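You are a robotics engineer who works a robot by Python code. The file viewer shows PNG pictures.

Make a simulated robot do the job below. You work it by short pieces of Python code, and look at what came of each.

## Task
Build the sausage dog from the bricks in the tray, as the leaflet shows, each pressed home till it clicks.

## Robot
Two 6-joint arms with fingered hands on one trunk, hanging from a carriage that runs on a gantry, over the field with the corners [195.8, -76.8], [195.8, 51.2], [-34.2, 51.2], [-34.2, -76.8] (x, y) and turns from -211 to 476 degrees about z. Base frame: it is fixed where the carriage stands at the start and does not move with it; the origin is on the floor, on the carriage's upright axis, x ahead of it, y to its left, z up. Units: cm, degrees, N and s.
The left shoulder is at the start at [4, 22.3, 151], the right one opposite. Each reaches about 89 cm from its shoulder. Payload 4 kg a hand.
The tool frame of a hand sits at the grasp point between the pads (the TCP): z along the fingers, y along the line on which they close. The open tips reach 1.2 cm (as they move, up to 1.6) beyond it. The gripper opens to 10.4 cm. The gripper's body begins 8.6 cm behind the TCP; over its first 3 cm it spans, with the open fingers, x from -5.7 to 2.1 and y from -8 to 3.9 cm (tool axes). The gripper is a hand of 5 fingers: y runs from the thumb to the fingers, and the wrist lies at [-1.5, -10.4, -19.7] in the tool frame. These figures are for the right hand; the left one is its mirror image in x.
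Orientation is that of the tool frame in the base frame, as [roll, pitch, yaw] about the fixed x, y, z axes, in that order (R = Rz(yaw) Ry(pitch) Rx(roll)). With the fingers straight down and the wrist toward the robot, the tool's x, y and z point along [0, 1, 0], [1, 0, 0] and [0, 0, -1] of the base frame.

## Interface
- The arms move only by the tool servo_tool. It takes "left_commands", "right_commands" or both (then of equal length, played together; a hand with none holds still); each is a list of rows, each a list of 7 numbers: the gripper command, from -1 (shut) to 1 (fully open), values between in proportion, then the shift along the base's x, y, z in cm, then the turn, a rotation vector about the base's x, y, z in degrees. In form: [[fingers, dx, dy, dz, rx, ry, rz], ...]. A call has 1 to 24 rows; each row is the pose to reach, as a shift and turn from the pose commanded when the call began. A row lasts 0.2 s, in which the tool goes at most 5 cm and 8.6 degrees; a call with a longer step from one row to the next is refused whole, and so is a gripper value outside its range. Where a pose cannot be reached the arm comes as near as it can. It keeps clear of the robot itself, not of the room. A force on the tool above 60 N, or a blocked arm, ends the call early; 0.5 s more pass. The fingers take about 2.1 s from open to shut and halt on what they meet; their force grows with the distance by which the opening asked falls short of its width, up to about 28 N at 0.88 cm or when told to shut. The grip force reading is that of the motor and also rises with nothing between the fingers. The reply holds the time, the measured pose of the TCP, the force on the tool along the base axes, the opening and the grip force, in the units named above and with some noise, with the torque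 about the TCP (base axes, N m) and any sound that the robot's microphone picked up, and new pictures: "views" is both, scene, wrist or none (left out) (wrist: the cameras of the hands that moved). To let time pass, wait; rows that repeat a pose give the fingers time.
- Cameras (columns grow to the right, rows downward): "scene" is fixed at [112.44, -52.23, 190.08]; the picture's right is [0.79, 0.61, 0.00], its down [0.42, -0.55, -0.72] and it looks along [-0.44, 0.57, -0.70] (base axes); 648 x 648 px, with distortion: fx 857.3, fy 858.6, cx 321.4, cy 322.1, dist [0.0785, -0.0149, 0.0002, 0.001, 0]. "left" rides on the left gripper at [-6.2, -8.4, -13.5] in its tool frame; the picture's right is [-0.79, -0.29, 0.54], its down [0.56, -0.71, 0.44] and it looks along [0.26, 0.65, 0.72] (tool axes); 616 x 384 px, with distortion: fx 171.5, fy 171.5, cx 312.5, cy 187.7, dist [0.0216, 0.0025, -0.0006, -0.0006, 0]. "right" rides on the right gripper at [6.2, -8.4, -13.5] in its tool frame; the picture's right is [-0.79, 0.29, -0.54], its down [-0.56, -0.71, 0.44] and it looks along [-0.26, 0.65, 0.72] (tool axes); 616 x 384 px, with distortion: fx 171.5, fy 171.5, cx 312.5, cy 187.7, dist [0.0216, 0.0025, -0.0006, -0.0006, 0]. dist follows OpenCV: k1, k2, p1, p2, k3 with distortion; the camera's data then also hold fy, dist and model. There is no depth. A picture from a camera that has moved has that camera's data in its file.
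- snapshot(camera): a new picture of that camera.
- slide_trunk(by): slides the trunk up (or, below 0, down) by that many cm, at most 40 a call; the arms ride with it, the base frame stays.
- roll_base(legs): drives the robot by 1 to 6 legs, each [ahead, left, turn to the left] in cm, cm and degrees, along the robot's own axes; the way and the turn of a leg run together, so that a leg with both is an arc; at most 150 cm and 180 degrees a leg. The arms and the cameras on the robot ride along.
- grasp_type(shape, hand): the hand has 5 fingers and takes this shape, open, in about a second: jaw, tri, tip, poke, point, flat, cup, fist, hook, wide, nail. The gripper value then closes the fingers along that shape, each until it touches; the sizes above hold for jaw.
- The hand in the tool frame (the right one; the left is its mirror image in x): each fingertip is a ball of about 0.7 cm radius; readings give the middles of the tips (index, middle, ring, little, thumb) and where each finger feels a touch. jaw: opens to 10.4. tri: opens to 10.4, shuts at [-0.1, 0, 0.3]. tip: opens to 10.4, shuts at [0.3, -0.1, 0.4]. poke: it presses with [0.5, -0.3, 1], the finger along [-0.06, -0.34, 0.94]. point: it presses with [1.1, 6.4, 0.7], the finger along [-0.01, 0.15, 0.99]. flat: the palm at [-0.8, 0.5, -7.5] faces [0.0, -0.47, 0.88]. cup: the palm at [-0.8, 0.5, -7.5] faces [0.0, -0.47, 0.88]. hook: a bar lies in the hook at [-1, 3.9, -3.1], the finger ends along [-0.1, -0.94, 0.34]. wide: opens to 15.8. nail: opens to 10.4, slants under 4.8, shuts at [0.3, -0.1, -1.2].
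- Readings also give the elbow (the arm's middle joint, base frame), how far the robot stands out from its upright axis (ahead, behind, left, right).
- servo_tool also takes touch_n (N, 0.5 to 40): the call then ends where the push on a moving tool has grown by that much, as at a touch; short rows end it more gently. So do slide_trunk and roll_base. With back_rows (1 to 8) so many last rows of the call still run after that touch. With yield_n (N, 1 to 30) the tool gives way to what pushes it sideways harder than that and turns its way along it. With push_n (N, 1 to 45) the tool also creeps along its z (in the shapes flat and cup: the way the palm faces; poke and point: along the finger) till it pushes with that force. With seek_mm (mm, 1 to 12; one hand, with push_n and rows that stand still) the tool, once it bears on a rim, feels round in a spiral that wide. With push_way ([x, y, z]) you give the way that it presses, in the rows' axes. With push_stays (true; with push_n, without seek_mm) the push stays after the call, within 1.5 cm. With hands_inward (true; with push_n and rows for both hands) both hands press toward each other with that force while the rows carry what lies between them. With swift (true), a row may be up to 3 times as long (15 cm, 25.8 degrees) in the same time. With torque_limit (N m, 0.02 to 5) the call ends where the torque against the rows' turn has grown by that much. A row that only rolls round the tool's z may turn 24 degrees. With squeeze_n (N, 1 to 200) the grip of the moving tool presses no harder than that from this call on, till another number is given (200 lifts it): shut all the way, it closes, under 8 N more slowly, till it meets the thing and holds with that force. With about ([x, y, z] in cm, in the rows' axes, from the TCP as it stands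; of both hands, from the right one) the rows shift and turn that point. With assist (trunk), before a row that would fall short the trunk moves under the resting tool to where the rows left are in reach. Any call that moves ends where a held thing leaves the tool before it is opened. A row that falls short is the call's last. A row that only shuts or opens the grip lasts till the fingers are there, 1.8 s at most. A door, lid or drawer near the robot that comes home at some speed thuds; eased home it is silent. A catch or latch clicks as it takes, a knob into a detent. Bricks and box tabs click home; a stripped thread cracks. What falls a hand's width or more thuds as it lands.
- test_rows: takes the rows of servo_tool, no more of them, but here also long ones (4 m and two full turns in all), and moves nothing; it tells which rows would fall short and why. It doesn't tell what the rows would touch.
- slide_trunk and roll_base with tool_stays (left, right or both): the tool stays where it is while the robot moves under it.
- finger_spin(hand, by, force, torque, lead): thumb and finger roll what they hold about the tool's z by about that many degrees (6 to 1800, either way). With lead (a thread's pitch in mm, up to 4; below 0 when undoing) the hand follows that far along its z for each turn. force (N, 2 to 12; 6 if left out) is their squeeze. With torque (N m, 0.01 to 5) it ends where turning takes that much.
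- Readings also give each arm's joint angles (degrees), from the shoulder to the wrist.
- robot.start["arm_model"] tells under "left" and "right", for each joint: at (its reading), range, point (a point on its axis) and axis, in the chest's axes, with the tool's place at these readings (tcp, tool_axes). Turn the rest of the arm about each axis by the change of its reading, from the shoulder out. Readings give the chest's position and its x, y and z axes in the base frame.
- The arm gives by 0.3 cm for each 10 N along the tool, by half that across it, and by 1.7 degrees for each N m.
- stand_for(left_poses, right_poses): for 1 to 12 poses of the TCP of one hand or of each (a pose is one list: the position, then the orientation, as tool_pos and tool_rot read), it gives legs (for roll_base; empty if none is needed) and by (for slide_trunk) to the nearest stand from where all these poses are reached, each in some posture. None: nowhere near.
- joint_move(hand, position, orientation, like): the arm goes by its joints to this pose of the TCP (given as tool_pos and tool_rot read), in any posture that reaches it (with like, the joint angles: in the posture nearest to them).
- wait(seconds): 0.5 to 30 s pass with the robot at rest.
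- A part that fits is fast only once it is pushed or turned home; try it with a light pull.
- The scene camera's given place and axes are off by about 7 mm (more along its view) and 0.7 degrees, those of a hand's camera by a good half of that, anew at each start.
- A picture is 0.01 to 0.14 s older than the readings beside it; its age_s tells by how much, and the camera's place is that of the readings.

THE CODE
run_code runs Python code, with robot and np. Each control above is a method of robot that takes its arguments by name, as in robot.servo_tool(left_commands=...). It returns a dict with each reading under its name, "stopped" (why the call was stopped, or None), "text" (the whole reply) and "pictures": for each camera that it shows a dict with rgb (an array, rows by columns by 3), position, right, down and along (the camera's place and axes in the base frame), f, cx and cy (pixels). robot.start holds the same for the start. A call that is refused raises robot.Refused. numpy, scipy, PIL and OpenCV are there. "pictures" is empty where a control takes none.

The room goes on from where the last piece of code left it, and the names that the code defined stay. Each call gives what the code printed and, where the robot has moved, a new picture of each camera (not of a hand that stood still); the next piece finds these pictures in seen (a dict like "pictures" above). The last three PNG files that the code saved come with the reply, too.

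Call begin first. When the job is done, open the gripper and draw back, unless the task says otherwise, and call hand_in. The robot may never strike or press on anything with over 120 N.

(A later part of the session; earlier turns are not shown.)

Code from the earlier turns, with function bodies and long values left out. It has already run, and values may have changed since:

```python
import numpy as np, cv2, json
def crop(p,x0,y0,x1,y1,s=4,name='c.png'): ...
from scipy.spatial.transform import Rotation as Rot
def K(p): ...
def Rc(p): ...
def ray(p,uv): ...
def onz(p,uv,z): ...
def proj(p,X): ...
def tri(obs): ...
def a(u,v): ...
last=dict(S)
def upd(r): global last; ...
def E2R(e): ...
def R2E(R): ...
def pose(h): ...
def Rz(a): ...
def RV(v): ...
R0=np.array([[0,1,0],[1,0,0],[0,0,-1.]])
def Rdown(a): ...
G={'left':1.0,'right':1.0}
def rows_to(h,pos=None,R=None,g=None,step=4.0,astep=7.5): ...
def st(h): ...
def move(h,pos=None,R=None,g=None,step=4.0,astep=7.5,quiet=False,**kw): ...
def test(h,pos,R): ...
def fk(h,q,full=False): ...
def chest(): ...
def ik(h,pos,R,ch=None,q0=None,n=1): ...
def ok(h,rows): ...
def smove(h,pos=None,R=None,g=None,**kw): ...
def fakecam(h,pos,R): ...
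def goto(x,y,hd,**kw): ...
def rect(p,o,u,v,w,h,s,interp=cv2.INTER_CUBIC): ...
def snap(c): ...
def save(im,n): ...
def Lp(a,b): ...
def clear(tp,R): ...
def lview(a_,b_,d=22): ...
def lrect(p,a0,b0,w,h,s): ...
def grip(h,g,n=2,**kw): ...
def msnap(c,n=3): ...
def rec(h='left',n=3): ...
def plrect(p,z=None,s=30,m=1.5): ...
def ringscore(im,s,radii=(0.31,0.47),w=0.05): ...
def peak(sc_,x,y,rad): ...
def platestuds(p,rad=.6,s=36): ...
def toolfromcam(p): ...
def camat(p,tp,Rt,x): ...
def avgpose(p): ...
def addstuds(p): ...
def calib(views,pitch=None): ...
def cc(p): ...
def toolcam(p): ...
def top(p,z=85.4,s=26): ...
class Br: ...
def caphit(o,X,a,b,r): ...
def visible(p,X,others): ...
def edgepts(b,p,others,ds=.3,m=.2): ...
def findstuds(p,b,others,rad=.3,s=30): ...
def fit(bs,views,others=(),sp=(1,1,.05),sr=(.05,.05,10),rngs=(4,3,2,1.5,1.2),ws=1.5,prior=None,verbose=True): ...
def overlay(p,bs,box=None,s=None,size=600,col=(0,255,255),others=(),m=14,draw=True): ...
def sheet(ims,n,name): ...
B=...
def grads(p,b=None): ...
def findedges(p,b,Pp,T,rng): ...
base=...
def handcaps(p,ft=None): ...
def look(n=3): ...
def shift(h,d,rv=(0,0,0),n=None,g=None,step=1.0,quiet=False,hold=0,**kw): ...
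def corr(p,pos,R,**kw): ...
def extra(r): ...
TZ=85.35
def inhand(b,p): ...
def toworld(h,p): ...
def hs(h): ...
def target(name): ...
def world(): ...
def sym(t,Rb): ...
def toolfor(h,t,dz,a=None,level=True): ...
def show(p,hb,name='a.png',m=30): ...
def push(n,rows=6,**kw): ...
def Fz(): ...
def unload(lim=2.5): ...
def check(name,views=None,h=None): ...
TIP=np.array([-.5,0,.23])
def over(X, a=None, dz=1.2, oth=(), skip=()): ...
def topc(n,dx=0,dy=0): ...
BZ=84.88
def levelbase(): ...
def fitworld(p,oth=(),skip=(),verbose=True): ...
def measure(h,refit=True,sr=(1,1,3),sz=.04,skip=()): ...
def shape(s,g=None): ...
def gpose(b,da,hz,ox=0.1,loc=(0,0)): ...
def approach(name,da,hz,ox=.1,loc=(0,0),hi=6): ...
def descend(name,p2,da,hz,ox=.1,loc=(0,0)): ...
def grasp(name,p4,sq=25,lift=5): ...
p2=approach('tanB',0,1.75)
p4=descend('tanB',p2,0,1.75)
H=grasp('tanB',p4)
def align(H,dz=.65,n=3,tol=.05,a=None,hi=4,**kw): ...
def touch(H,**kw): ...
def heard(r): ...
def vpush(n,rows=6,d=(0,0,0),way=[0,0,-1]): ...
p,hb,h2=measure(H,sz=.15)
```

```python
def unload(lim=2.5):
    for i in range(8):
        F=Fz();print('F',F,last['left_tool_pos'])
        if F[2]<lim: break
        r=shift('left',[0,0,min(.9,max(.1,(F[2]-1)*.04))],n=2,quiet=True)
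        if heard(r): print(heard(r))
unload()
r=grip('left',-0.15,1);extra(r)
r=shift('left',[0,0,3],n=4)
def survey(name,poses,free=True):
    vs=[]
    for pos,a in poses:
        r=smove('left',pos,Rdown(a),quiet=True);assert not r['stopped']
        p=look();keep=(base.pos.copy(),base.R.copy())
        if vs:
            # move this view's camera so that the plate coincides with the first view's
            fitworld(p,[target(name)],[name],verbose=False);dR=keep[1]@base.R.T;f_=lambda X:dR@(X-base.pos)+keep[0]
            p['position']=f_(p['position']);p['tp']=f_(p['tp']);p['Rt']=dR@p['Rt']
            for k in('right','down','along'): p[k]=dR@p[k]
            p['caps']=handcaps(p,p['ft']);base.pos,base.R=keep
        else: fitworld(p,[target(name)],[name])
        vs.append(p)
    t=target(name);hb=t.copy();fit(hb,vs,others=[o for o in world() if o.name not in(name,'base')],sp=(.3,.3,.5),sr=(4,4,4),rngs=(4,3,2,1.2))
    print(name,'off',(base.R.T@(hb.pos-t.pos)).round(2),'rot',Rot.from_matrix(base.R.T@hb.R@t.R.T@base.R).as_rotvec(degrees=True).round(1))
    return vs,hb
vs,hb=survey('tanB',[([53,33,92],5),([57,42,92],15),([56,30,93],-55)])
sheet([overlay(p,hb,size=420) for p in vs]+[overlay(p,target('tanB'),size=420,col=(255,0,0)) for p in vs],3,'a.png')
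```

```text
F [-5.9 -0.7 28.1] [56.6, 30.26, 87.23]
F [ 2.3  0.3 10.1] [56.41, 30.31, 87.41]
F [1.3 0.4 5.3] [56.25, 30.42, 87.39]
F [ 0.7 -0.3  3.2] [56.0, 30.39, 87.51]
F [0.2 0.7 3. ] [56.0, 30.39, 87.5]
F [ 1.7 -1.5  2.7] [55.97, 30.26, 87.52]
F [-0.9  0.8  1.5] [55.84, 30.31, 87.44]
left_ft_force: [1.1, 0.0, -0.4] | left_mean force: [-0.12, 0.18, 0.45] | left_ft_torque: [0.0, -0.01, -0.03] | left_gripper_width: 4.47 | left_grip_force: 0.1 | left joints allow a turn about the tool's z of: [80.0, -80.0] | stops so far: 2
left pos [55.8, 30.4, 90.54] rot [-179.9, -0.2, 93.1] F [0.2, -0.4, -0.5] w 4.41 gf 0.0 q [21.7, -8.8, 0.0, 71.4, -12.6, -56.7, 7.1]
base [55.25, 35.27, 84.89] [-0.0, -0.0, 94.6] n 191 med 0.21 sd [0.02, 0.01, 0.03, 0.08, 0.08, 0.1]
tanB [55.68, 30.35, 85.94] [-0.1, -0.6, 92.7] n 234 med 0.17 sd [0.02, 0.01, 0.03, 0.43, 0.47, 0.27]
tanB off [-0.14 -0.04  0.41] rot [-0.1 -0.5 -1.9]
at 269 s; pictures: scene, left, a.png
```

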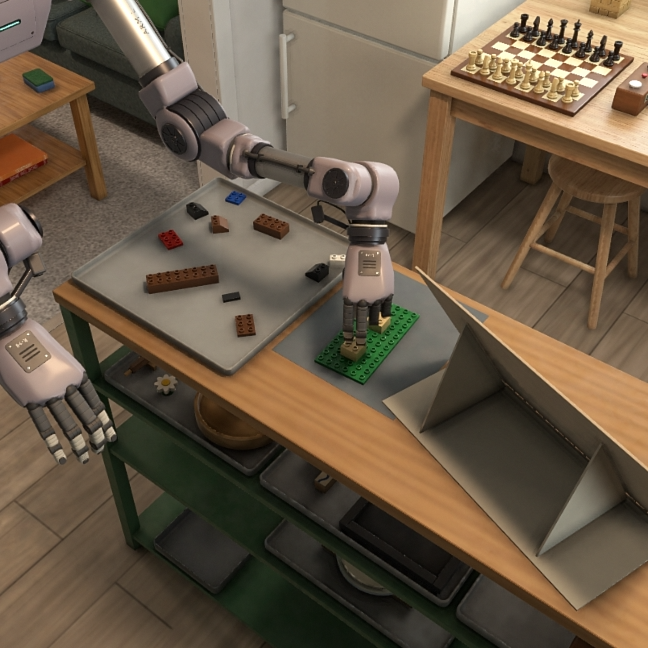

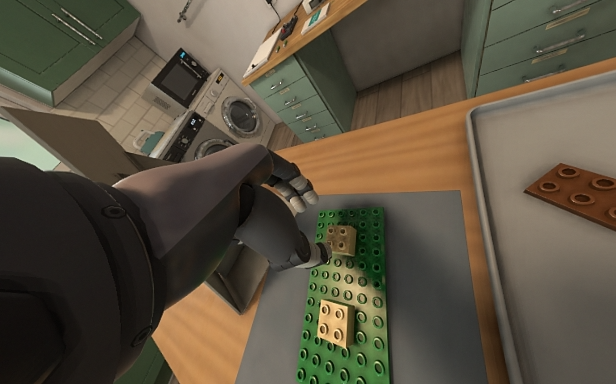

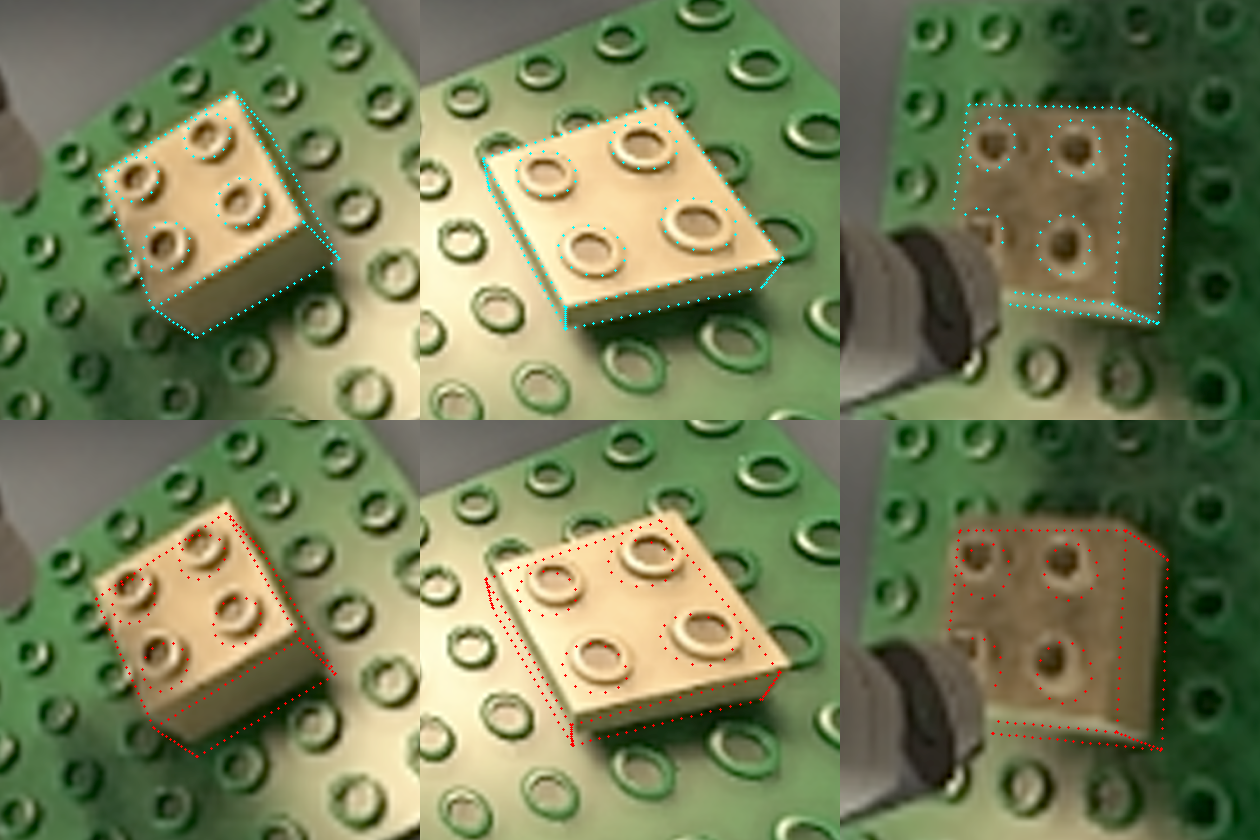

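```python
SH=.42
loose=hb.copy();loose_rel=(base.R.T@(hb.pos-base.pos),base.R.T@hb.R)
r=smove('left',[55.5,33,91],Rdown(4.6),quiet=True)
p0=look();fitworld(p0,[loose]);b0=(base.pos.copy(),base.R.copy())
def samecam(p,p0):
    q=dict(p0);q={k:v for k,v in q.items() if k not in('g','gc')};q['rgb']=p['rgb'];return q
acc=np.zeros(3)
for d in[(.05,0,0)]*3+[(-.05,0,0)]*4+[(0,.05,0)]*3+[(0,-.05,0)]*4+[(.15,.15,0),(-.1,-.1,0),(0,0,-.5),(0,0,.5)]:
    r=shift('left',d,n=1,hold=1,quiet=True);acc+=d
    p=look(2);q=samecam(p,p0);base.pos=b0[0]-acc;base.R=b0[1].copy();lo=loose.copy();lo.pos=lo.pos-acc
    fit(world(),[q],others=[lo],sp=(.3,.3,.01),sr=(.01,.01,1),rngs=(2,1.2),verbose=False)
    X=np.array([55.5,30.5,85.5]);mv=-(base.R@b0[1].T@(X-b0[0])+base.pos-X)
    print(acc.round(2),'seen',mv.round(3),'yaw',round(np.degrees(np.arctan2(b0[1][1,0],b0[1][0,0]))-base.yaw(),2),'read',(p['tp']-p0['tp']).round(2))
base.pos,base.R=b0
```

```text
base [55.4, 35.22, 84.96] [0.0, -0.0, 94.4] n 236 med 0.25 sd [0.01, 0.01, 0.03, 0.08, 0.08, 0.07]
[0.05 0.   0.  ] seen [ 0.077  0.064 -0.003] yaw 0.05 read [ 0.01  0.13 -0.06]
[0.1 0.  0. ] seen [ 0.074  0.056 -0.004] yaw 0.04 read [ 0.01  0.13 -0.06]
[0.15 0.   0.  ] seen [ 0.157  0.124 -0.001] yaw 0.02 read [ 0.09  0.17 -0.01]
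[0.1 0.  0. ] seen [ 0.151  0.114 -0.003] yaw 0.04 read [ 0.09  0.17 -0.01]
[0.05 0.   0.  ] seen [ 0.01   0.136 -0.002] yaw -0.0 read [-0.02  0.24 -0.01]
[0. 0. 0.] seen [-0.073  0.066 -0.004] yaw 0.0 read [-0.14  0.13  0.03]
[-0.05  0.    0.  ] seen [-0.067  0.072 -0.003] yaw -0.01 read [-0.13  0.14  0.03]
[-0.05  0.05  0.  ] seen [-0.132  0.155 -0.003] yaw -0.01 read [-0.24  0.26 -0.06]
[-0.05  0.1   0.  ] seen [-0.13   0.146 -0.004] yaw 0.02 read [-0.23  0.25 -0.06]
[-0.05  0.15  0.  ] seen [-0.051  0.218  0.   ] yaw -0.06 read [-0.08  0.28 -0.02]
[-0.05  0.1   0.  ] seen [-0.05   0.211 -0.   ] yaw -0.07 read [-0.09  0.27 -0.02]
[-0.05  0.05  0.  ] seen [-0.05   0.212 -0.001] yaw -0.07 read [-0.09  0.27 -0.02]
[-0.05  0.    0.  ] seen [-0.075  0.057 -0.004] yaw 0.02 read [-0.19  0.11 -0.04]
[-0.05 -0.05  0.  ] seen [-0.071  0.072 -0.003] yaw 0.0 read [-0.18  0.12 -0.03]
[0.1 0.1 0. ] seen [ 0.083  0.2   -0.002] yaw -0.01 read [0.03 0.34 0.05]
[0. 0. 0.] seen [-0.035  0.088 -0.002] yaw -0.0 read [-0.07  0.14 -0.05]
[ 0.   0.  -0.5] seen [ 0.063  0.155 -0.498] yaw 0.04 read [-0.05  0.23 -0.4 ]
[0. 0. 0.] seen [-0.001  0.111 -0.002] yaw 0.03 read [-0.05  0.19 -0.07]
at 290 s; pictures: scene, left
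```

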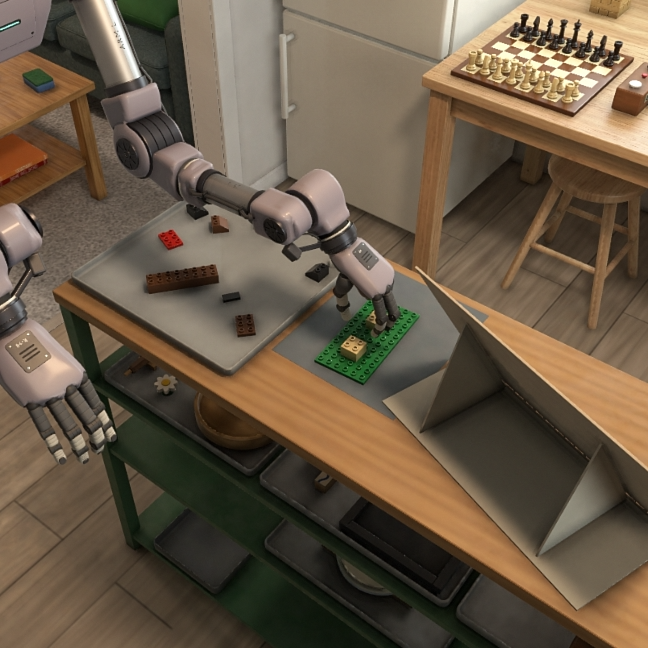

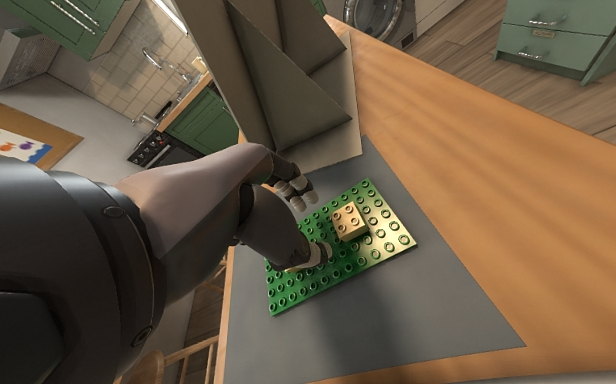

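```python
BZ=84.80
def fitworld(p,oth=(),skip=(),verbose=True,sz=.015):
    levelbase();fit([o for o in world() if o.name not in skip],p if isinstance(p,list) else [p],others=list(oth),sp=(.4,.4,sz),sr=(.05,.05,1.5),rngs=(4,3,2,1.2),verbose=verbose)
def toolview(p):
    q={k:v for k,v in p.items()};q.update({k:toolcam(p)[k] for k in('position','right','down','along')});q['tp']=np.zeros(3);q['Rt']=np.eye(3);q['caps']=handcaps(q,p['ft']);return q
def fithand(H,ps,sz=.03,sr=(1,1,3)):
    h=H.copy();sd=fit(h,[toolview(p) for p in ps],sp=(.3,.3,sz),sr=sr,rngs=(2.5,1.5,1.2),verbose=False);print(hs(h),sd.round(2));return h
def loosew(name):
    l=B[name].copy();l.pos=base.pos+base.R@loose_rel[0];l.R=base.R@loose_rel[1];return l
grip('left',-0.12,1)
p=look();fitworld(p,[loose]);l=loosew('tanB');R=Rdown(l.yaw()-90)
r=corr(p,l.pos+[0,0,3.6]-R[:,0]*.1,R,quiet=True)
p=look();fitworld(p,[l]);l=loosew('tanB')
r=corr(p,l.pos+[0,0,1.75]-R[:,0]*.1,R,quiet=True,step=.4,touch_n=3)
p4=look();fitworld(p4,[l]);l=loosew('tanB');print(l);fit(l,[p4],sp=(.1,.1,.01),rngs=(2,1.2));print(hs(inhand(l,p4)))
r=grip('left',-1,2,squeeze_n=25);extra(r)
r=shift('left',[0,0,2.5],step=.8,quiet=True)
ps=[]
for pos in([49,29,91],[48,30,95]):
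    r=smove('left',pos,None,quiet=True);ps.append(look())
H=inhand(l,p4)
for p in ps: fithand(H,[p])
H=fithand(H,ps)
sheet([overlay(toolview(p),H) for p in ps],2,'a.png')
```

```text
base [55.34, 35.29, 84.81] [-0.0, -0.0, 94.5] n 232 med 0.31 sd [0.01, 0.01, 0.01, 0.05, 0.05, 0.07]
base [55.35, 35.25, 84.83] [0.0, -0.0, 94.6] n 242 med 0.34 sd [0.01, 0.01, 0.01, 0.05, 0.05, 0.07]
base [55.38, 35.3, 84.82] [0.0, -0.0, 94.6] n 201 med 0.34 sd [0.01, 0.01, 0.01, 0.05, 0.05, 0.07]
tanB [55.82, 30.38, 85.87] [-0.1, -0.6, 92.8]
tanB [55.86, 30.41, 85.87] [-0.1, -0.6, 92.2] n 51 med 0.12 sd [0.02, 0.02, 0.01, 0.05, 0.05, 0.71]
in hand [0.16, 0.08, 1.75] yaw 89.5 tilt about tool x -0.1 about tool y 0.6
left_ft_force: [0.3, 0.0, -0.3] | left_mean force: [-0.08, -0.07, -0.38] | left_ft_torque: [-0.03, 0.01, 0.0] | left_gripper_width: 2.31 | left_grip_force: 24.9 | left_touch: [[-0.73, 1.45, 0.39], [0.96, 1.55, 0.43], -, -, [-0.02, -1.69, 0.3]] | left joints allow a turn about the tool's z of: [80.0, -80.0] | stops so far: 2
left hand would fall short: row 1 (row 1: the arm would meet the robot's body; short by 2.7 cm and 0.0 degrees; the last pose is in reach with the trunk moved by 5.0 cm; with assist the robot looks for a place from which the rows are in reach)
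left fingertips at the last pose, as now bent (base frame): [[50.8, 28.5, 90.7], [50.7, 30.2, 90.7], [48.2, 31.8, 97.6], [48.0, 33.4, 98.2], [46.8, 29.2, 90.8]]
Traceback (most recent call last):
  File "code42", line 21, in <module>
    r=smove('left',pos,None,quiet=True);ps.append(look())
  File "code7", line 9, in smove
    if not good: print(t); raise RuntimeError('test failed')
                           ^^^^^^^^^^^^^^^^^^^^^^^^^^^^^^^^^
RuntimeError: test failed
at 298 s; pictures: scene, left
```

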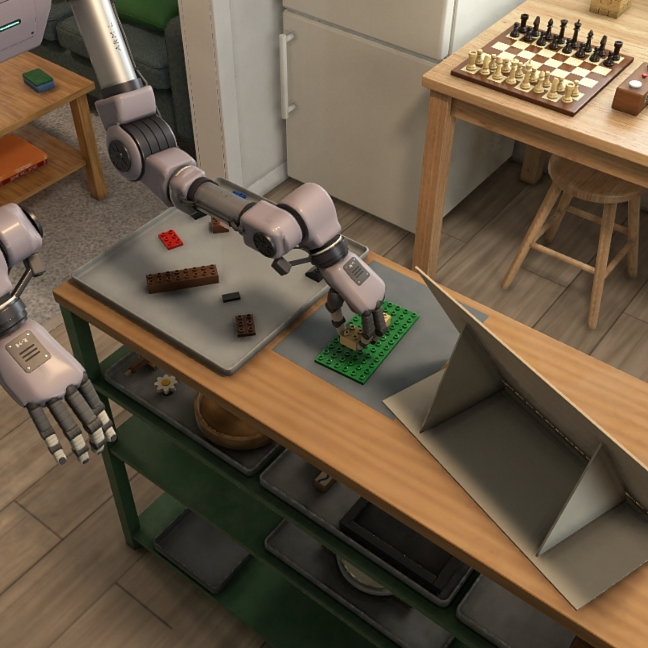

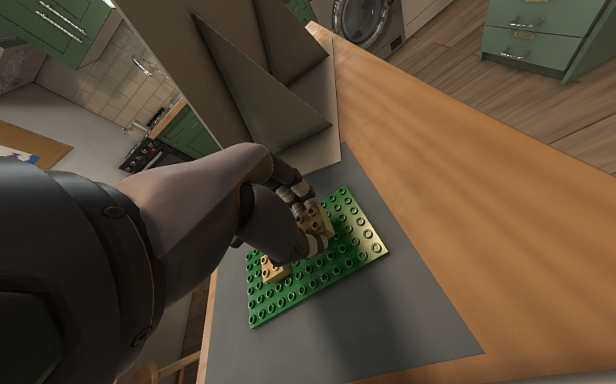

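```python
r=shift('left',[0,0,2],quiet=True)
r=goto(-5,3,0);st('left')
ps=[]
for pos in([49,27,91],[47,33,94]):
    r=smove('left',pos,Rdown(4),quiet=True);ps.append(look())
H=inhand(l,p4)
for p in ps: fithand(H,[p])
H=fithand(H,ps)
sheet([overlay(toolview(p),H) for p in ps],2,'a.png')
```

```text
[-4.79, 2.96, -0.1] [66.7, 9.4, 28.7, 33.3]
left pos [56.17, 23.14, 92.06] rot [-179.7, -0.4, 92.6] F [-0.1, -0.6, -0.2] w 2.15 gf 25.3 q [21.8, -9.2, 0.0, 74.3, -12.5, -59.8, 5.9]
in hand [0.19, -0.02, 1.75] yaw 90.9 tilt about tool x 0.2 about tool y 0.8 [0.02 0.04 0.03 0.86 0.65 0.68]
in hand [0.21, -0.0, 1.75] yaw 90.1 tilt about tool x 0.2 about tool y 0.6 [0.03 0.04 0.03 0.91 0.7  0.82]
in hand [0.19, -0.02, 1.75] yaw 90.9 tilt about tool x 0.4 about tool y 0.6 [0.02 0.04 0.03 0.79 0.55 0.54]
at 303 s; pictures: scene, right, left, a.png
```

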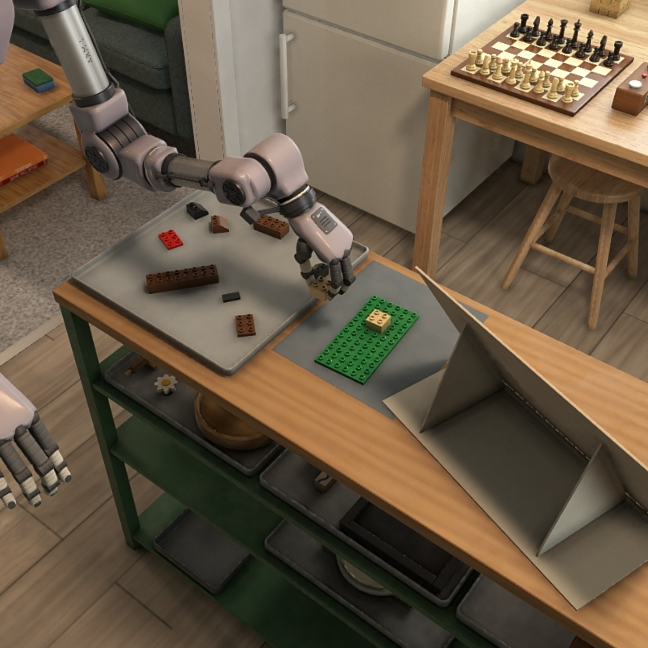

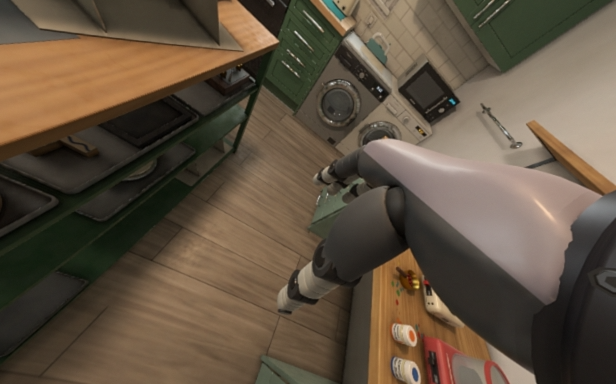

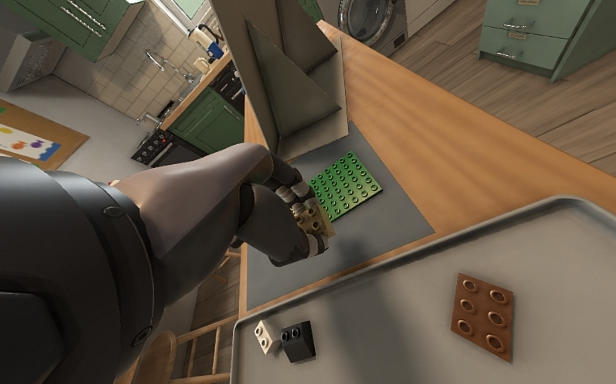

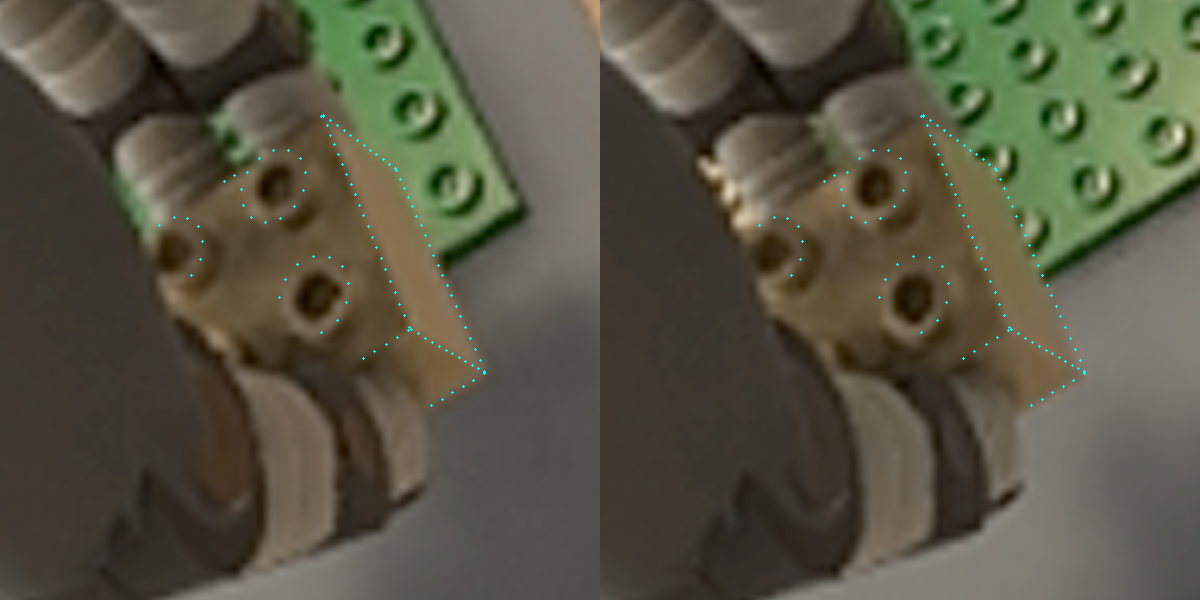

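```python
SH=.38
def measure(h,refit=True,sr=(.05,.05,.05),sz=.01,skip=()):
    p=look();hb=toworld(h,p);fitworld(p,[hb],skip,verbose=False)
    if refit: fit(hb,[p],sp=(.1,.1,sz),sr=sr,rngs=(1.5,1.2),verbose=False)
    h2=inhand(hb,p);t=target(h.name)
    e=base.R.T@(hb.pos-t.pos);er=Rot.from_matrix(base.R.T@hb.R@sym(t,hb.R).T@base.R).as_rotvec(degrees=True)
    d=base.R.T@(hb.pos+[0,0,1.]-p['position']);d=d/d[2];p['e']=e;p['d']=d;p['er']=er
    print('hand',h2.pos.round(2),'| off',e.round(2),'yaw',er[2].round(1),'| if z=.40:',(e+d*(.4-e[2]))[:2].round(2),'if z=.2:',(e+d*(.2-e[2]))[:2].round(2),'F',last['left_ft_force'],'plate',base.pos.round(2),round(base.yaw(),1))
    return p,hb,h2
H.R=Rz(.25)@H.R;print(hs(H))
p,hb,h2=align(H,dz=.7,n=4)
p,hb,h2=touch(H)
```

```text
in hand [0.19, -0.02, 1.75] yaw 90.6 tilt about tool x 0.4 about tool y 0.6
hand [ 0.2  -0.04  1.75] | off [ 0.06 -0.02  3.88] yaw 0.5 | if z=.40: [ 1.69 -2.08] if z=.2: [ 1.78 -2.2 ] F [-0.5, 0.4, 0.7] plate [55.38 35.33 84.82] 94.5
hand [ 0.2  -0.04  1.75] | off [0.01 0.12 1.25] yaw 0.0 | if z=.40: [ 0.4  -0.39] if z=.2: [ 0.5  -0.51] F [0.2, -0.2, 0.4] plate [55.33 35.34 84.82] 94.5
hand [ 0.21 -0.04  1.75] | off [-0.03  0.02  0.78] yaw -0.1 | if z=.40: [ 0.15 -0.21] if z=.2: [ 0.24 -0.33] F [-0.3, -0.1, 0.0] plate [55.41 35.25 84.81] 94.6
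STOPPED: stopped in row 10 (left hand): the force on the tool changed by as much as was asked; the commanded pose now lies on the row's line, as far along as the tool got
left_ft_force: [-0.5, -0.3, 0.2] | left_ft_torque: [-0.01, 0.0, -0.04] | left_gripper_width: 2.15 | left_grip_force: 25.0 | left_touch: [[-0.69, 1.43, 0.4], [0.95, 1.44, 0.44], -, -, [0.1, -1.67, 0.27]] | left joints allow a turn about the tool's z of: [70.0, -80.0] | stops so far: 2 | stopped in row 10 (left hand): the force on the tool changed by as much as was asked; the commanded pose now lies on the row's line, as far along as the tool got
hand [ 0.22 -0.07  1.75] | off [ 0.04 -0.06  0.26] yaw 1.6 | if z=.40: [-0.03  0.02] if z=.2: [ 0.07 -0.1 ] F [0.0, 0.4, 0.3] plate [55.44 35.19 84.81] 92.9
at 311 s; pictures: scene, left, a.png
```

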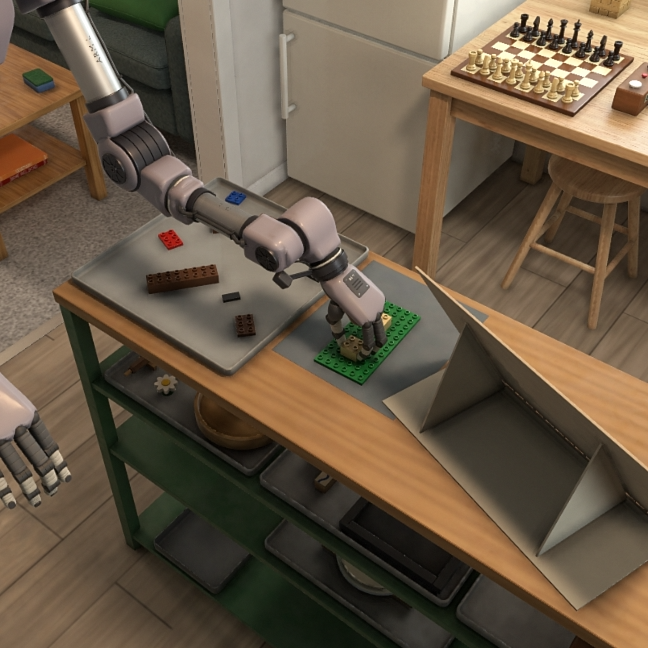

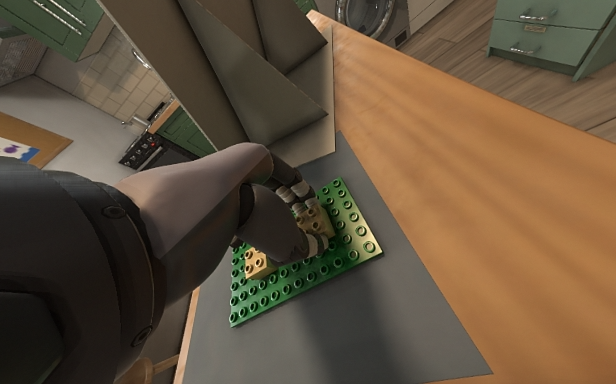

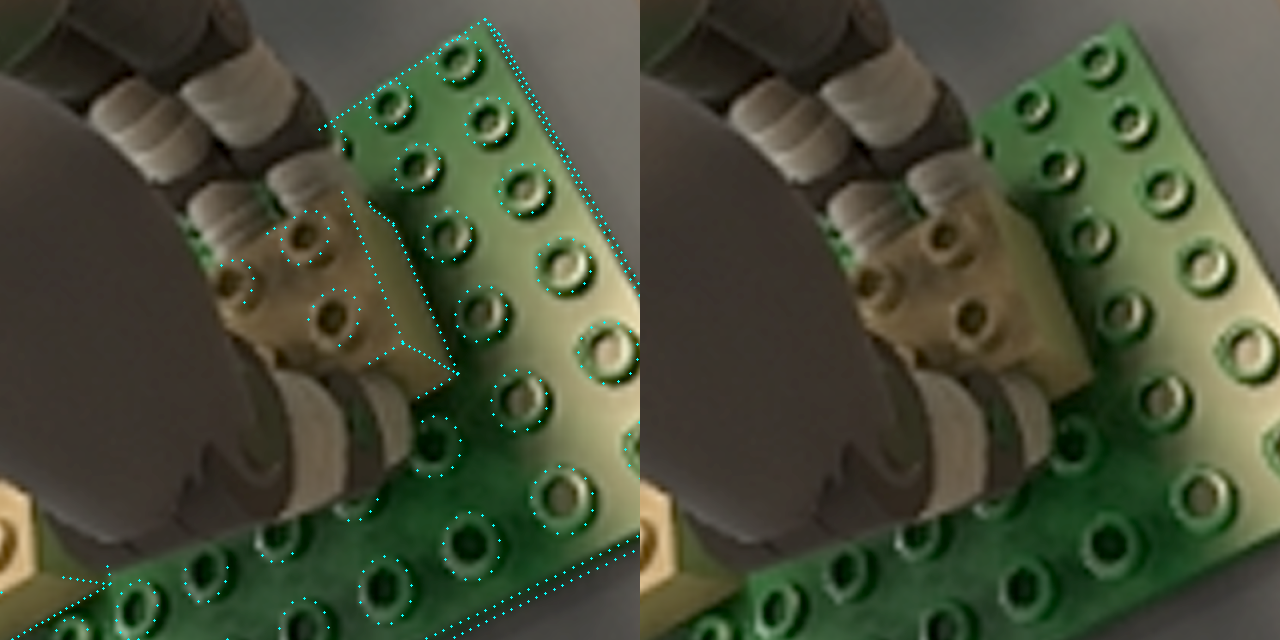

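```python
def meanF(r):
    return np.array(r['left_mean force'] if 'left_mean force' in r else r['left_ft_force'],float)
def press(levels,cxz=.03,czz=.055,clat=.05,stop=True,log=True):
    r=upd(robot.wait(seconds=.5));F=meanF(r);hd=np.radians(last['robot x, y, heading'][2])
    wr=pose('left')[0]-(chest()[0]+chest()[1]@[4,22.3,0]);wr[2]=0;wr/=np.linalg.norm(wr)
    for n in levels:
        dF=n-F[2];d=np.array([F[0]*clat,F[1]*clat*.8,-czz*dF])-wr*cxz*dF
        r=shift('left',d,n=2,hold=3,quiet=True);F=meanF(r)
        if log: print(n,'pos',last['left_tool_pos'],'F',F.round(1),'T',last['left_ft_torque'],'w',last['left_gripper_width'],heard(r))
        if r['stopped'] or (stop and heard(r)): break
    return r
r=press([4,8,12,16,20,22])
p,hb,h2=measure(H,sz=.1);show(p,hb)
```

```text
4 pos [55.87, 30.26, 87.46] F [0.9 0.3 2.9] T [-0.02, -0.03, 0.0] w 2.16 []
8 pos [55.89, 30.16, 87.46] F [-0.  -1.6  6.9] T [0.02, 0.01, -0.04] w 2.14 []
12 pos [55.87, 30.09, 87.37] F [ 0.8 -1.3 10.3] T [0.01, 0.01, -0.03] w 2.16 []
16 pos [55.86, 30.2, 87.25] F [ 0.8 -0.1 13.8] T [0.01, 0.06, -0.07] w 2.17 []
20 pos [55.84, 30.2, 87.24] F [ 1.7  0.6 17.3] T [-0.04, 0.15, -0.03] w 2.18 []
22 pos [55.87, 30.2, 87.23] F [-1.4 -0.2 24.1] T [-0.08, 0.22, -0.02] w 2.2 []
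hand [ 0.23 -0.04  1.71] | off [ 0.04 -0.06  0.1 ] yaw 1.4 | if z=.40: [-0.1   0.12] if z=.2: [-0.01  0.  ] F [-1.6, 0.0, 24.5] plate [55.5  35.29 84.81] 93.0
at 318 s; pictures: scene, left, a.png
```

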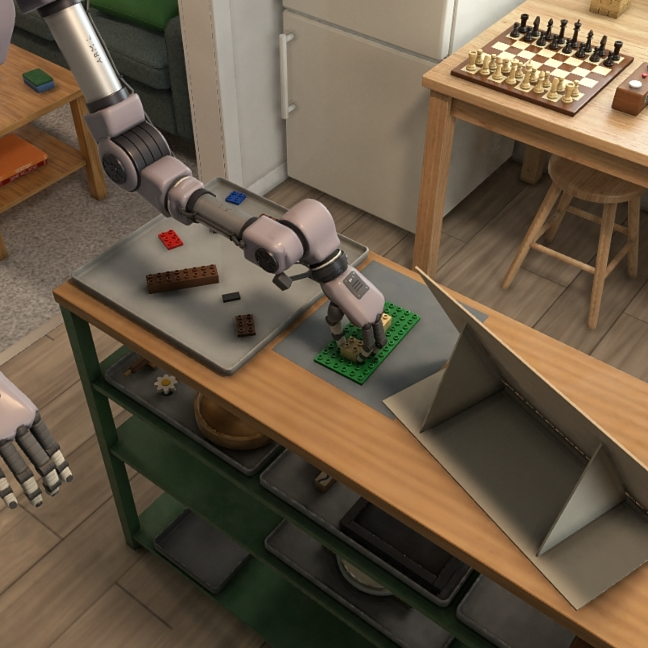

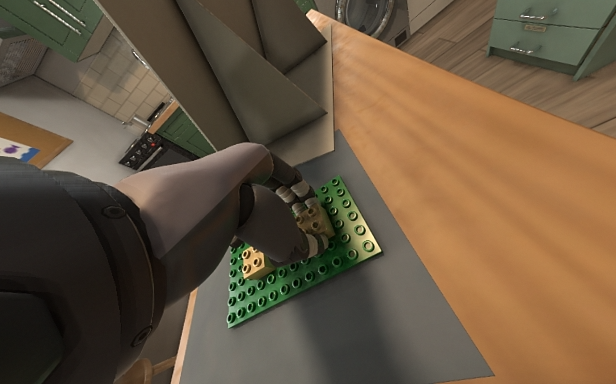

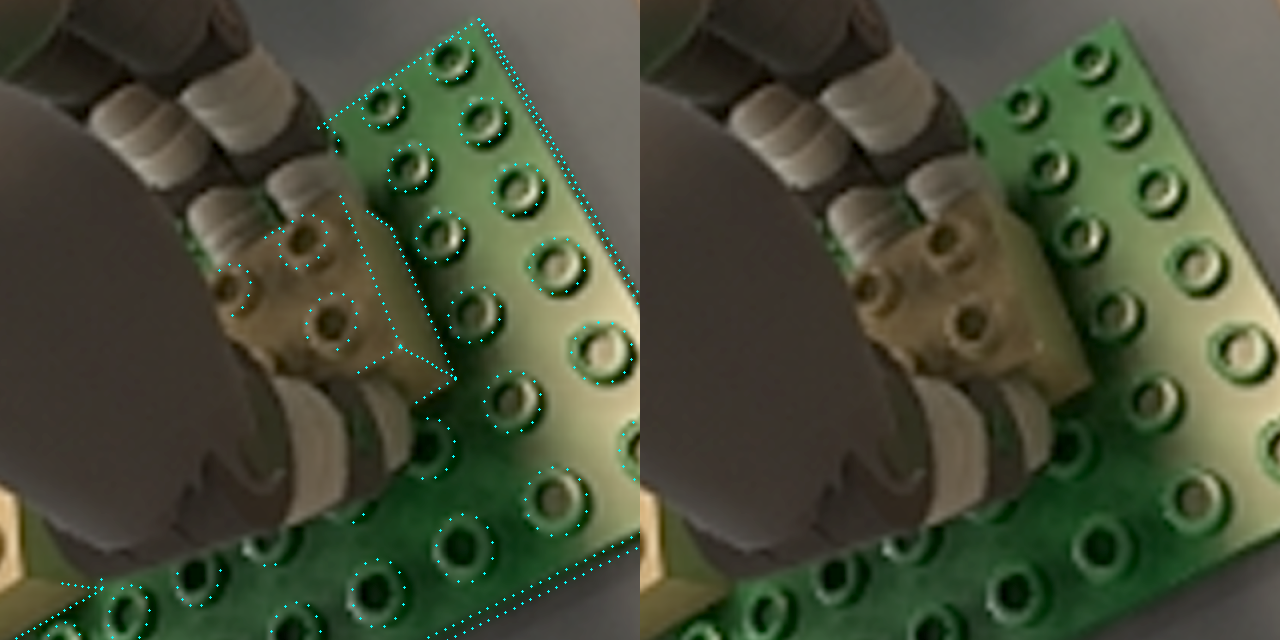

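```python
print(last['left_touch'],last['left_fingertips'])
r=press([14,7,2.5,1],stop=False)
r=grip('left',-0.15,1);extra(r)
r=shift('left',[0,0,3],n=4)
vs,hb=survey('tanB',[([53,33,92],5),([57,42,92],15),([56,30,93],-55)])
sheet([overlay(p,hb,size=420) for p in vs]+[overlay(p,target('tanB'),size=420,col=(255,0,0)) for p in vs],3,'a.png')
```

```text
[[-0.72, 1.41, 0.61], [1.02, 1.5, 0.39], None, None, [-0.04, -2.05, 0.62]] [[-0.72, 1.86, 0.4], [1.02, 1.83, 0.43], [2.78, -0.49, -6.55], [4.3, -0.67, -7.13], [0.06, -2.26, 0.28]]
14 pos [55.86, 30.2, 87.24] F [ 0.5  0.1 13.3] T [-0.02, 0.07, -0.03] w 2.2 []
7 pos [55.88, 30.2, 87.24] F [-0.6 -0.1  8.9] T [-0.03, 0.0, -0.03] w 2.21 []
2.5 pos [55.84, 30.18, 87.26] F [0.4 0.8 1.4] T [0.01, -0.01, 0.02] w 2.21 []
1 pos [55.83, 30.17, 87.27] F [0.2 0.3 1.2] T [0.04, 0.02, 0.01] w 2.2 []
left_ft_force: [-0.5, -0.4, -0.4] | left_mean force: [-0.1, -0.17, 0.57] | left_ft_torque: [-0.01, -0.01, 0.01] | left_gripper_width: 4.45 | left_grip_force: 0.1 | left joints allow a turn about the tool's z of: [70.0, -80.0] | stops so far: 2
left pos [55.82, 30.19, 90.1] rot [-179.9, 0.0, 93.7] F [0.0, 0.4, -0.6] w 4.49 gf 0.0 q [21.0, -0.5, 0.0, 73.0, -3.3, -57.1, 4.8]
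base [55.31, 35.14, 84.81] [-0.0, -0.0, 93.0] n 197 med 0.22 sd [0.01, 0.01, 0.01, 0.05, 0.05, 0.1]
tanB [55.56, 30.34, 85.67] [0.2, -1.3, 93.4] n 235 med 0.19 sd [0.02, 0.01, 0.03, 0.42, 0.48, 0.27]
tanB off [-0.    0.    0.22] rot [ 0.2 -1.3  0.4]
at 331 s; pictures: scene, left, a.png
```

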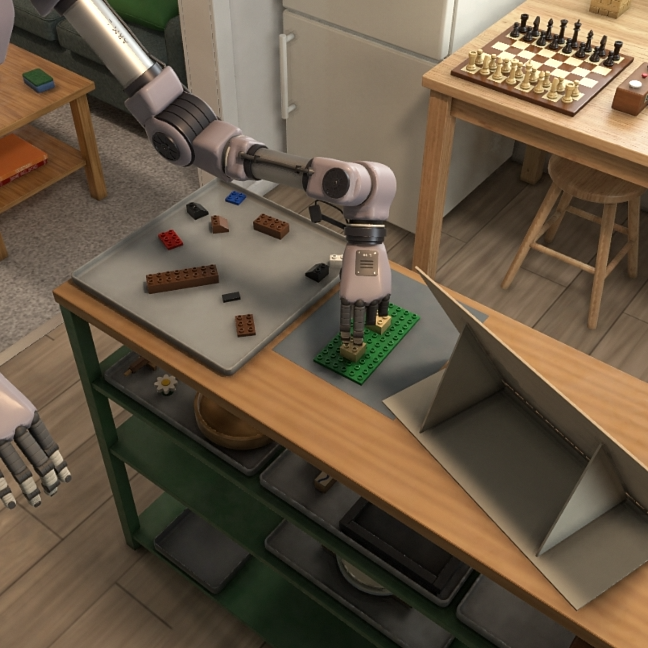

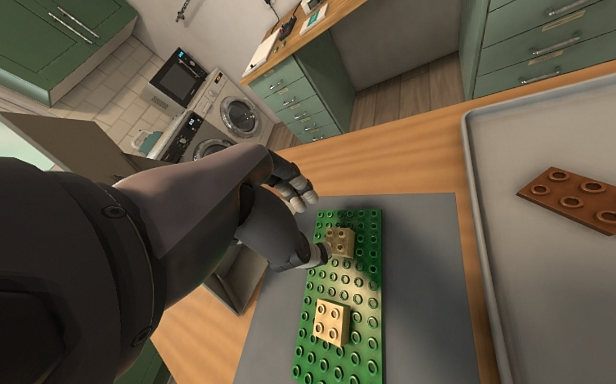

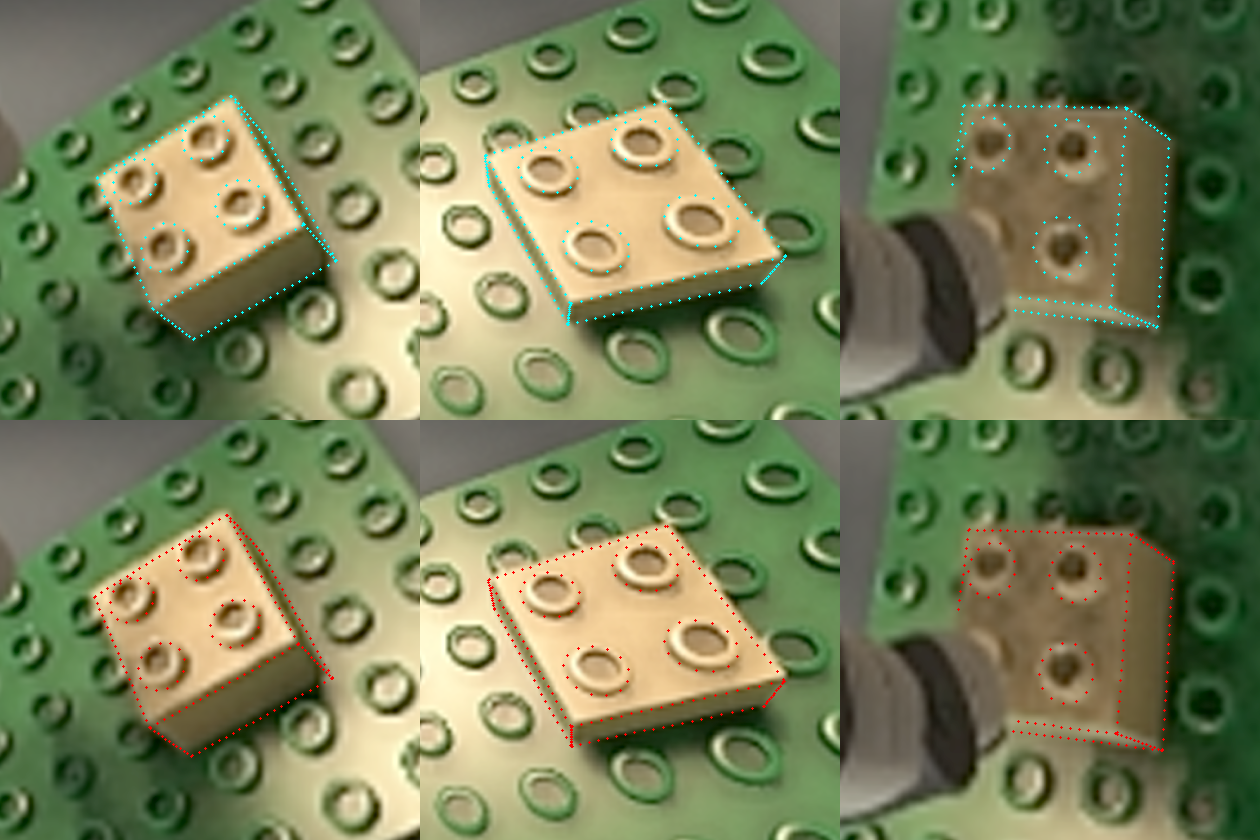

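```python
def Rpoke(a=None,t=18): return Rz(base.yaw()-90 if a is None else a)@RV([0,-t,0])@R0
def over(X,a=None,dz=1.2,oth=(),skip=(),t=18,hi=2.5):
    R=Rpoke(a,t)
    r=smove('left',X()+[0,0,.7+dz+hi]-R@TIP,R,quiet=True);assert not r['stopped']
    p=look();fitworld(p,oth,skip,verbose=False)
    r=corr(p,X()+[0,0,.7+dz]-R@TIP,R,quiet=True,touch_n=3)
    p=look();fitworld(p,oth,skip)
    e=X()+[0,0,.7+dz]-p['Rt']@TIP-p['tp'];print('left to go',e.round(2))
    r=shift('left',[e[0],e[1],-dz-.6],n=14,touch_n=2.5,quiet=True);print(r['stopped'],heard(r))
    tp,Rt=pose('left');print('tip bottom rel',(base.R.T@(tp+Rt@np.array(last['left_fingertips'][0])-[0,0,.7]-X())).round(2),last['left_touch'] if 'left_touch' in r else None)
    return p
def pressf(levels,cxz=.03,czz=.055,clat=.05,stop=True):
    for n in levels:
        r=press([n],cxz,czz,clat,log=False);tp,Rt=pose('left')
        print(n,'tip',(tp+Rt@np.array(last['left_fingertips'][0])).round(2),last['left_fingertips'][0],'F',meanF(r).round(1),heard(r))
        if r['stopped'] or (stop and heard(r)): break
    return r
r=smove('left',[54,32,95],Rdown(3),quiet=True);shape('poke')
p=over(topc('tanB'),oth=[target('tanB')])
r=pressf([3,6,9,12,15,18,21,24])
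```

```text
base [55.63, 35.43, 84.82] [-0.0, -0.0, 93.1] n 161 med 0.6 sd [0.01, 0.02, 0.01, 0.05, 0.05, 0.11]
left to go [ 0.06  0.05 -0.12]
STOPPED: stopped in row 7 (left hand): the force on the tool changed by as much as was asked; the commanded pose now lies on the row's line, as far along as the tool got
stopped in row 7 (left hand): the force on the tool changed by as much as was asked; the commanded pose now lies on the row's line, as far along as the tool got []
tip bottom rel [-0.17  0.09  0.65] [[-0.17, 0.28, 1.13], None, None, None, None]
3 tip [55.77 30.45 88.75] [-0.5, 0.01, 0.43] F [-0.2  0.4  2.5] []
6 tip [55.75 30.72 88.58] [-0.52, 0.01, 0.25] F [0.9 0.5 5. ] []
9 tip [55.91 30.69 88.58] [-0.5, 0.15, 0.42] F [-0.8  0.5  8.7] []
12 tip [55.65 30.62 88.61] [-0.53, -0.1, 0.28] F [ 0.2 -0.7 11.9] []
15 tip [55.59 30.51 88.52] [-0.52, -0.07, 0.33] F [-0.8 -0.4 14.3] []
18 tip [55.75 30.5  88.51] [-0.56, 0.25, 0.38] F [-4.7  0.2 18. ] []
21 tip [55.68 30.44 88.35] [-0.55, 0.34, 0.59] F [-3.7  0.2 18.9] []
24 tip [55.54 30.57 88.57] [-0.56, 0.41, 0.32] F [ 0.8 -0.4 20.3] ['heard: click']
at 355 s; pictures: scene, left
```

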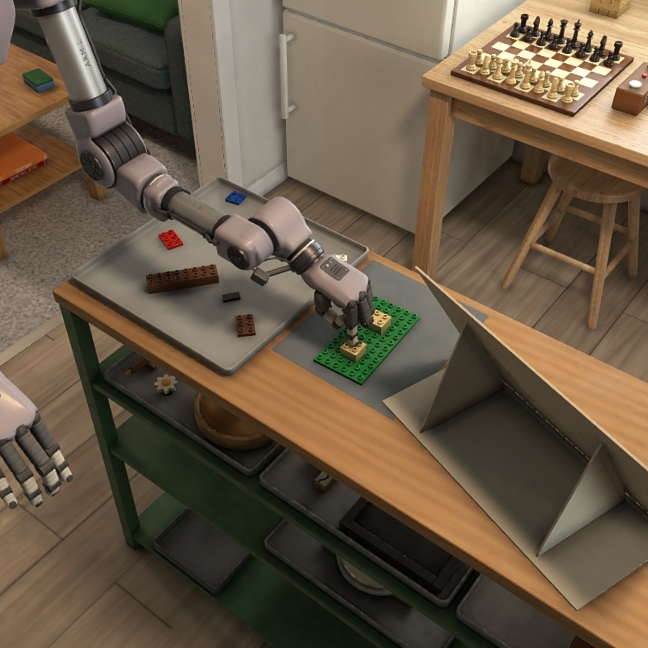

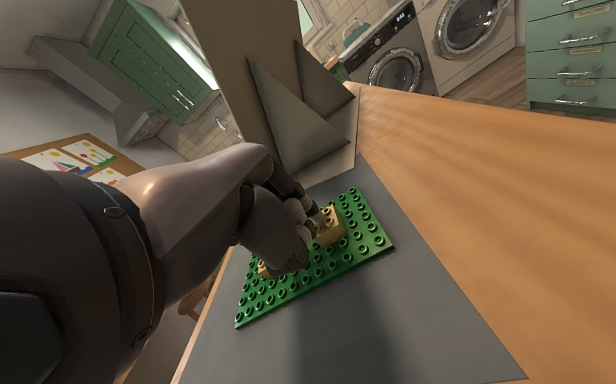

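```python
r=pressf([10,2],stop=False)
r=shift('left',[0,0,3],n=4,quiet=True)
placed=['tanA','tanB']
vs,hb=survey('tanB',[([53,33,93],5),([57,42,93],15),([56,30,94],-55)])
sheet([overlay(p,target('tanB'),size=420,col=(255,0,0)) for p in vs],3,'c.png')
r=smove('left',[45,30,97],Rdown(-38),quiet=True);shape('tri',-0.08)
r=goto(-24,3,0)
p2=approach('body',-90,1.7)
```

```text
10 tip [55.64 30.39 88.42] [-0.66, 0.18, 0.35] F [ 3.   0.4 11.8] []
2 tip [55.54 30.35 88.56] [-0.68, 0.11, 0.31] F [0.2 0.1 6.1] []
base [55.35, 35.18, 84.81] [-0.0, -0.0, 93.0] n 231 med 0.33 sd [0.01, 0.01, 0.01, 0.05, 0.05, 0.09]
tanB [55.61, 30.39, 85.54] [-0.4, -0.1, 93.5] n 246 med 0.21 sd [0.02, 0.01, 0.03, 0.45, 0.51, 0.28]
tanB off [ 0.   -0.01  0.09] rot [-0.4 -0.1  0.6]
[-24.08, 2.91, 0.3] [59.7, 9.4, 39.2, 33.3]
body [20.52, 25.83, 85.33] [0.0, 0.0, 52.3] n 120 med 0.23 sd [0.02, 0.02, 0.04, 0.05, 0.05, 0.24]
body [20.52, 25.89, 85.33] [0.0, -0.0, 52.2] n 107 med 0.26 sd [0.03, 0.02, 0.04, 0.05, 0.05, 0.31]
at 376 s; pictures: scene, right, left, c.png, a.png
```

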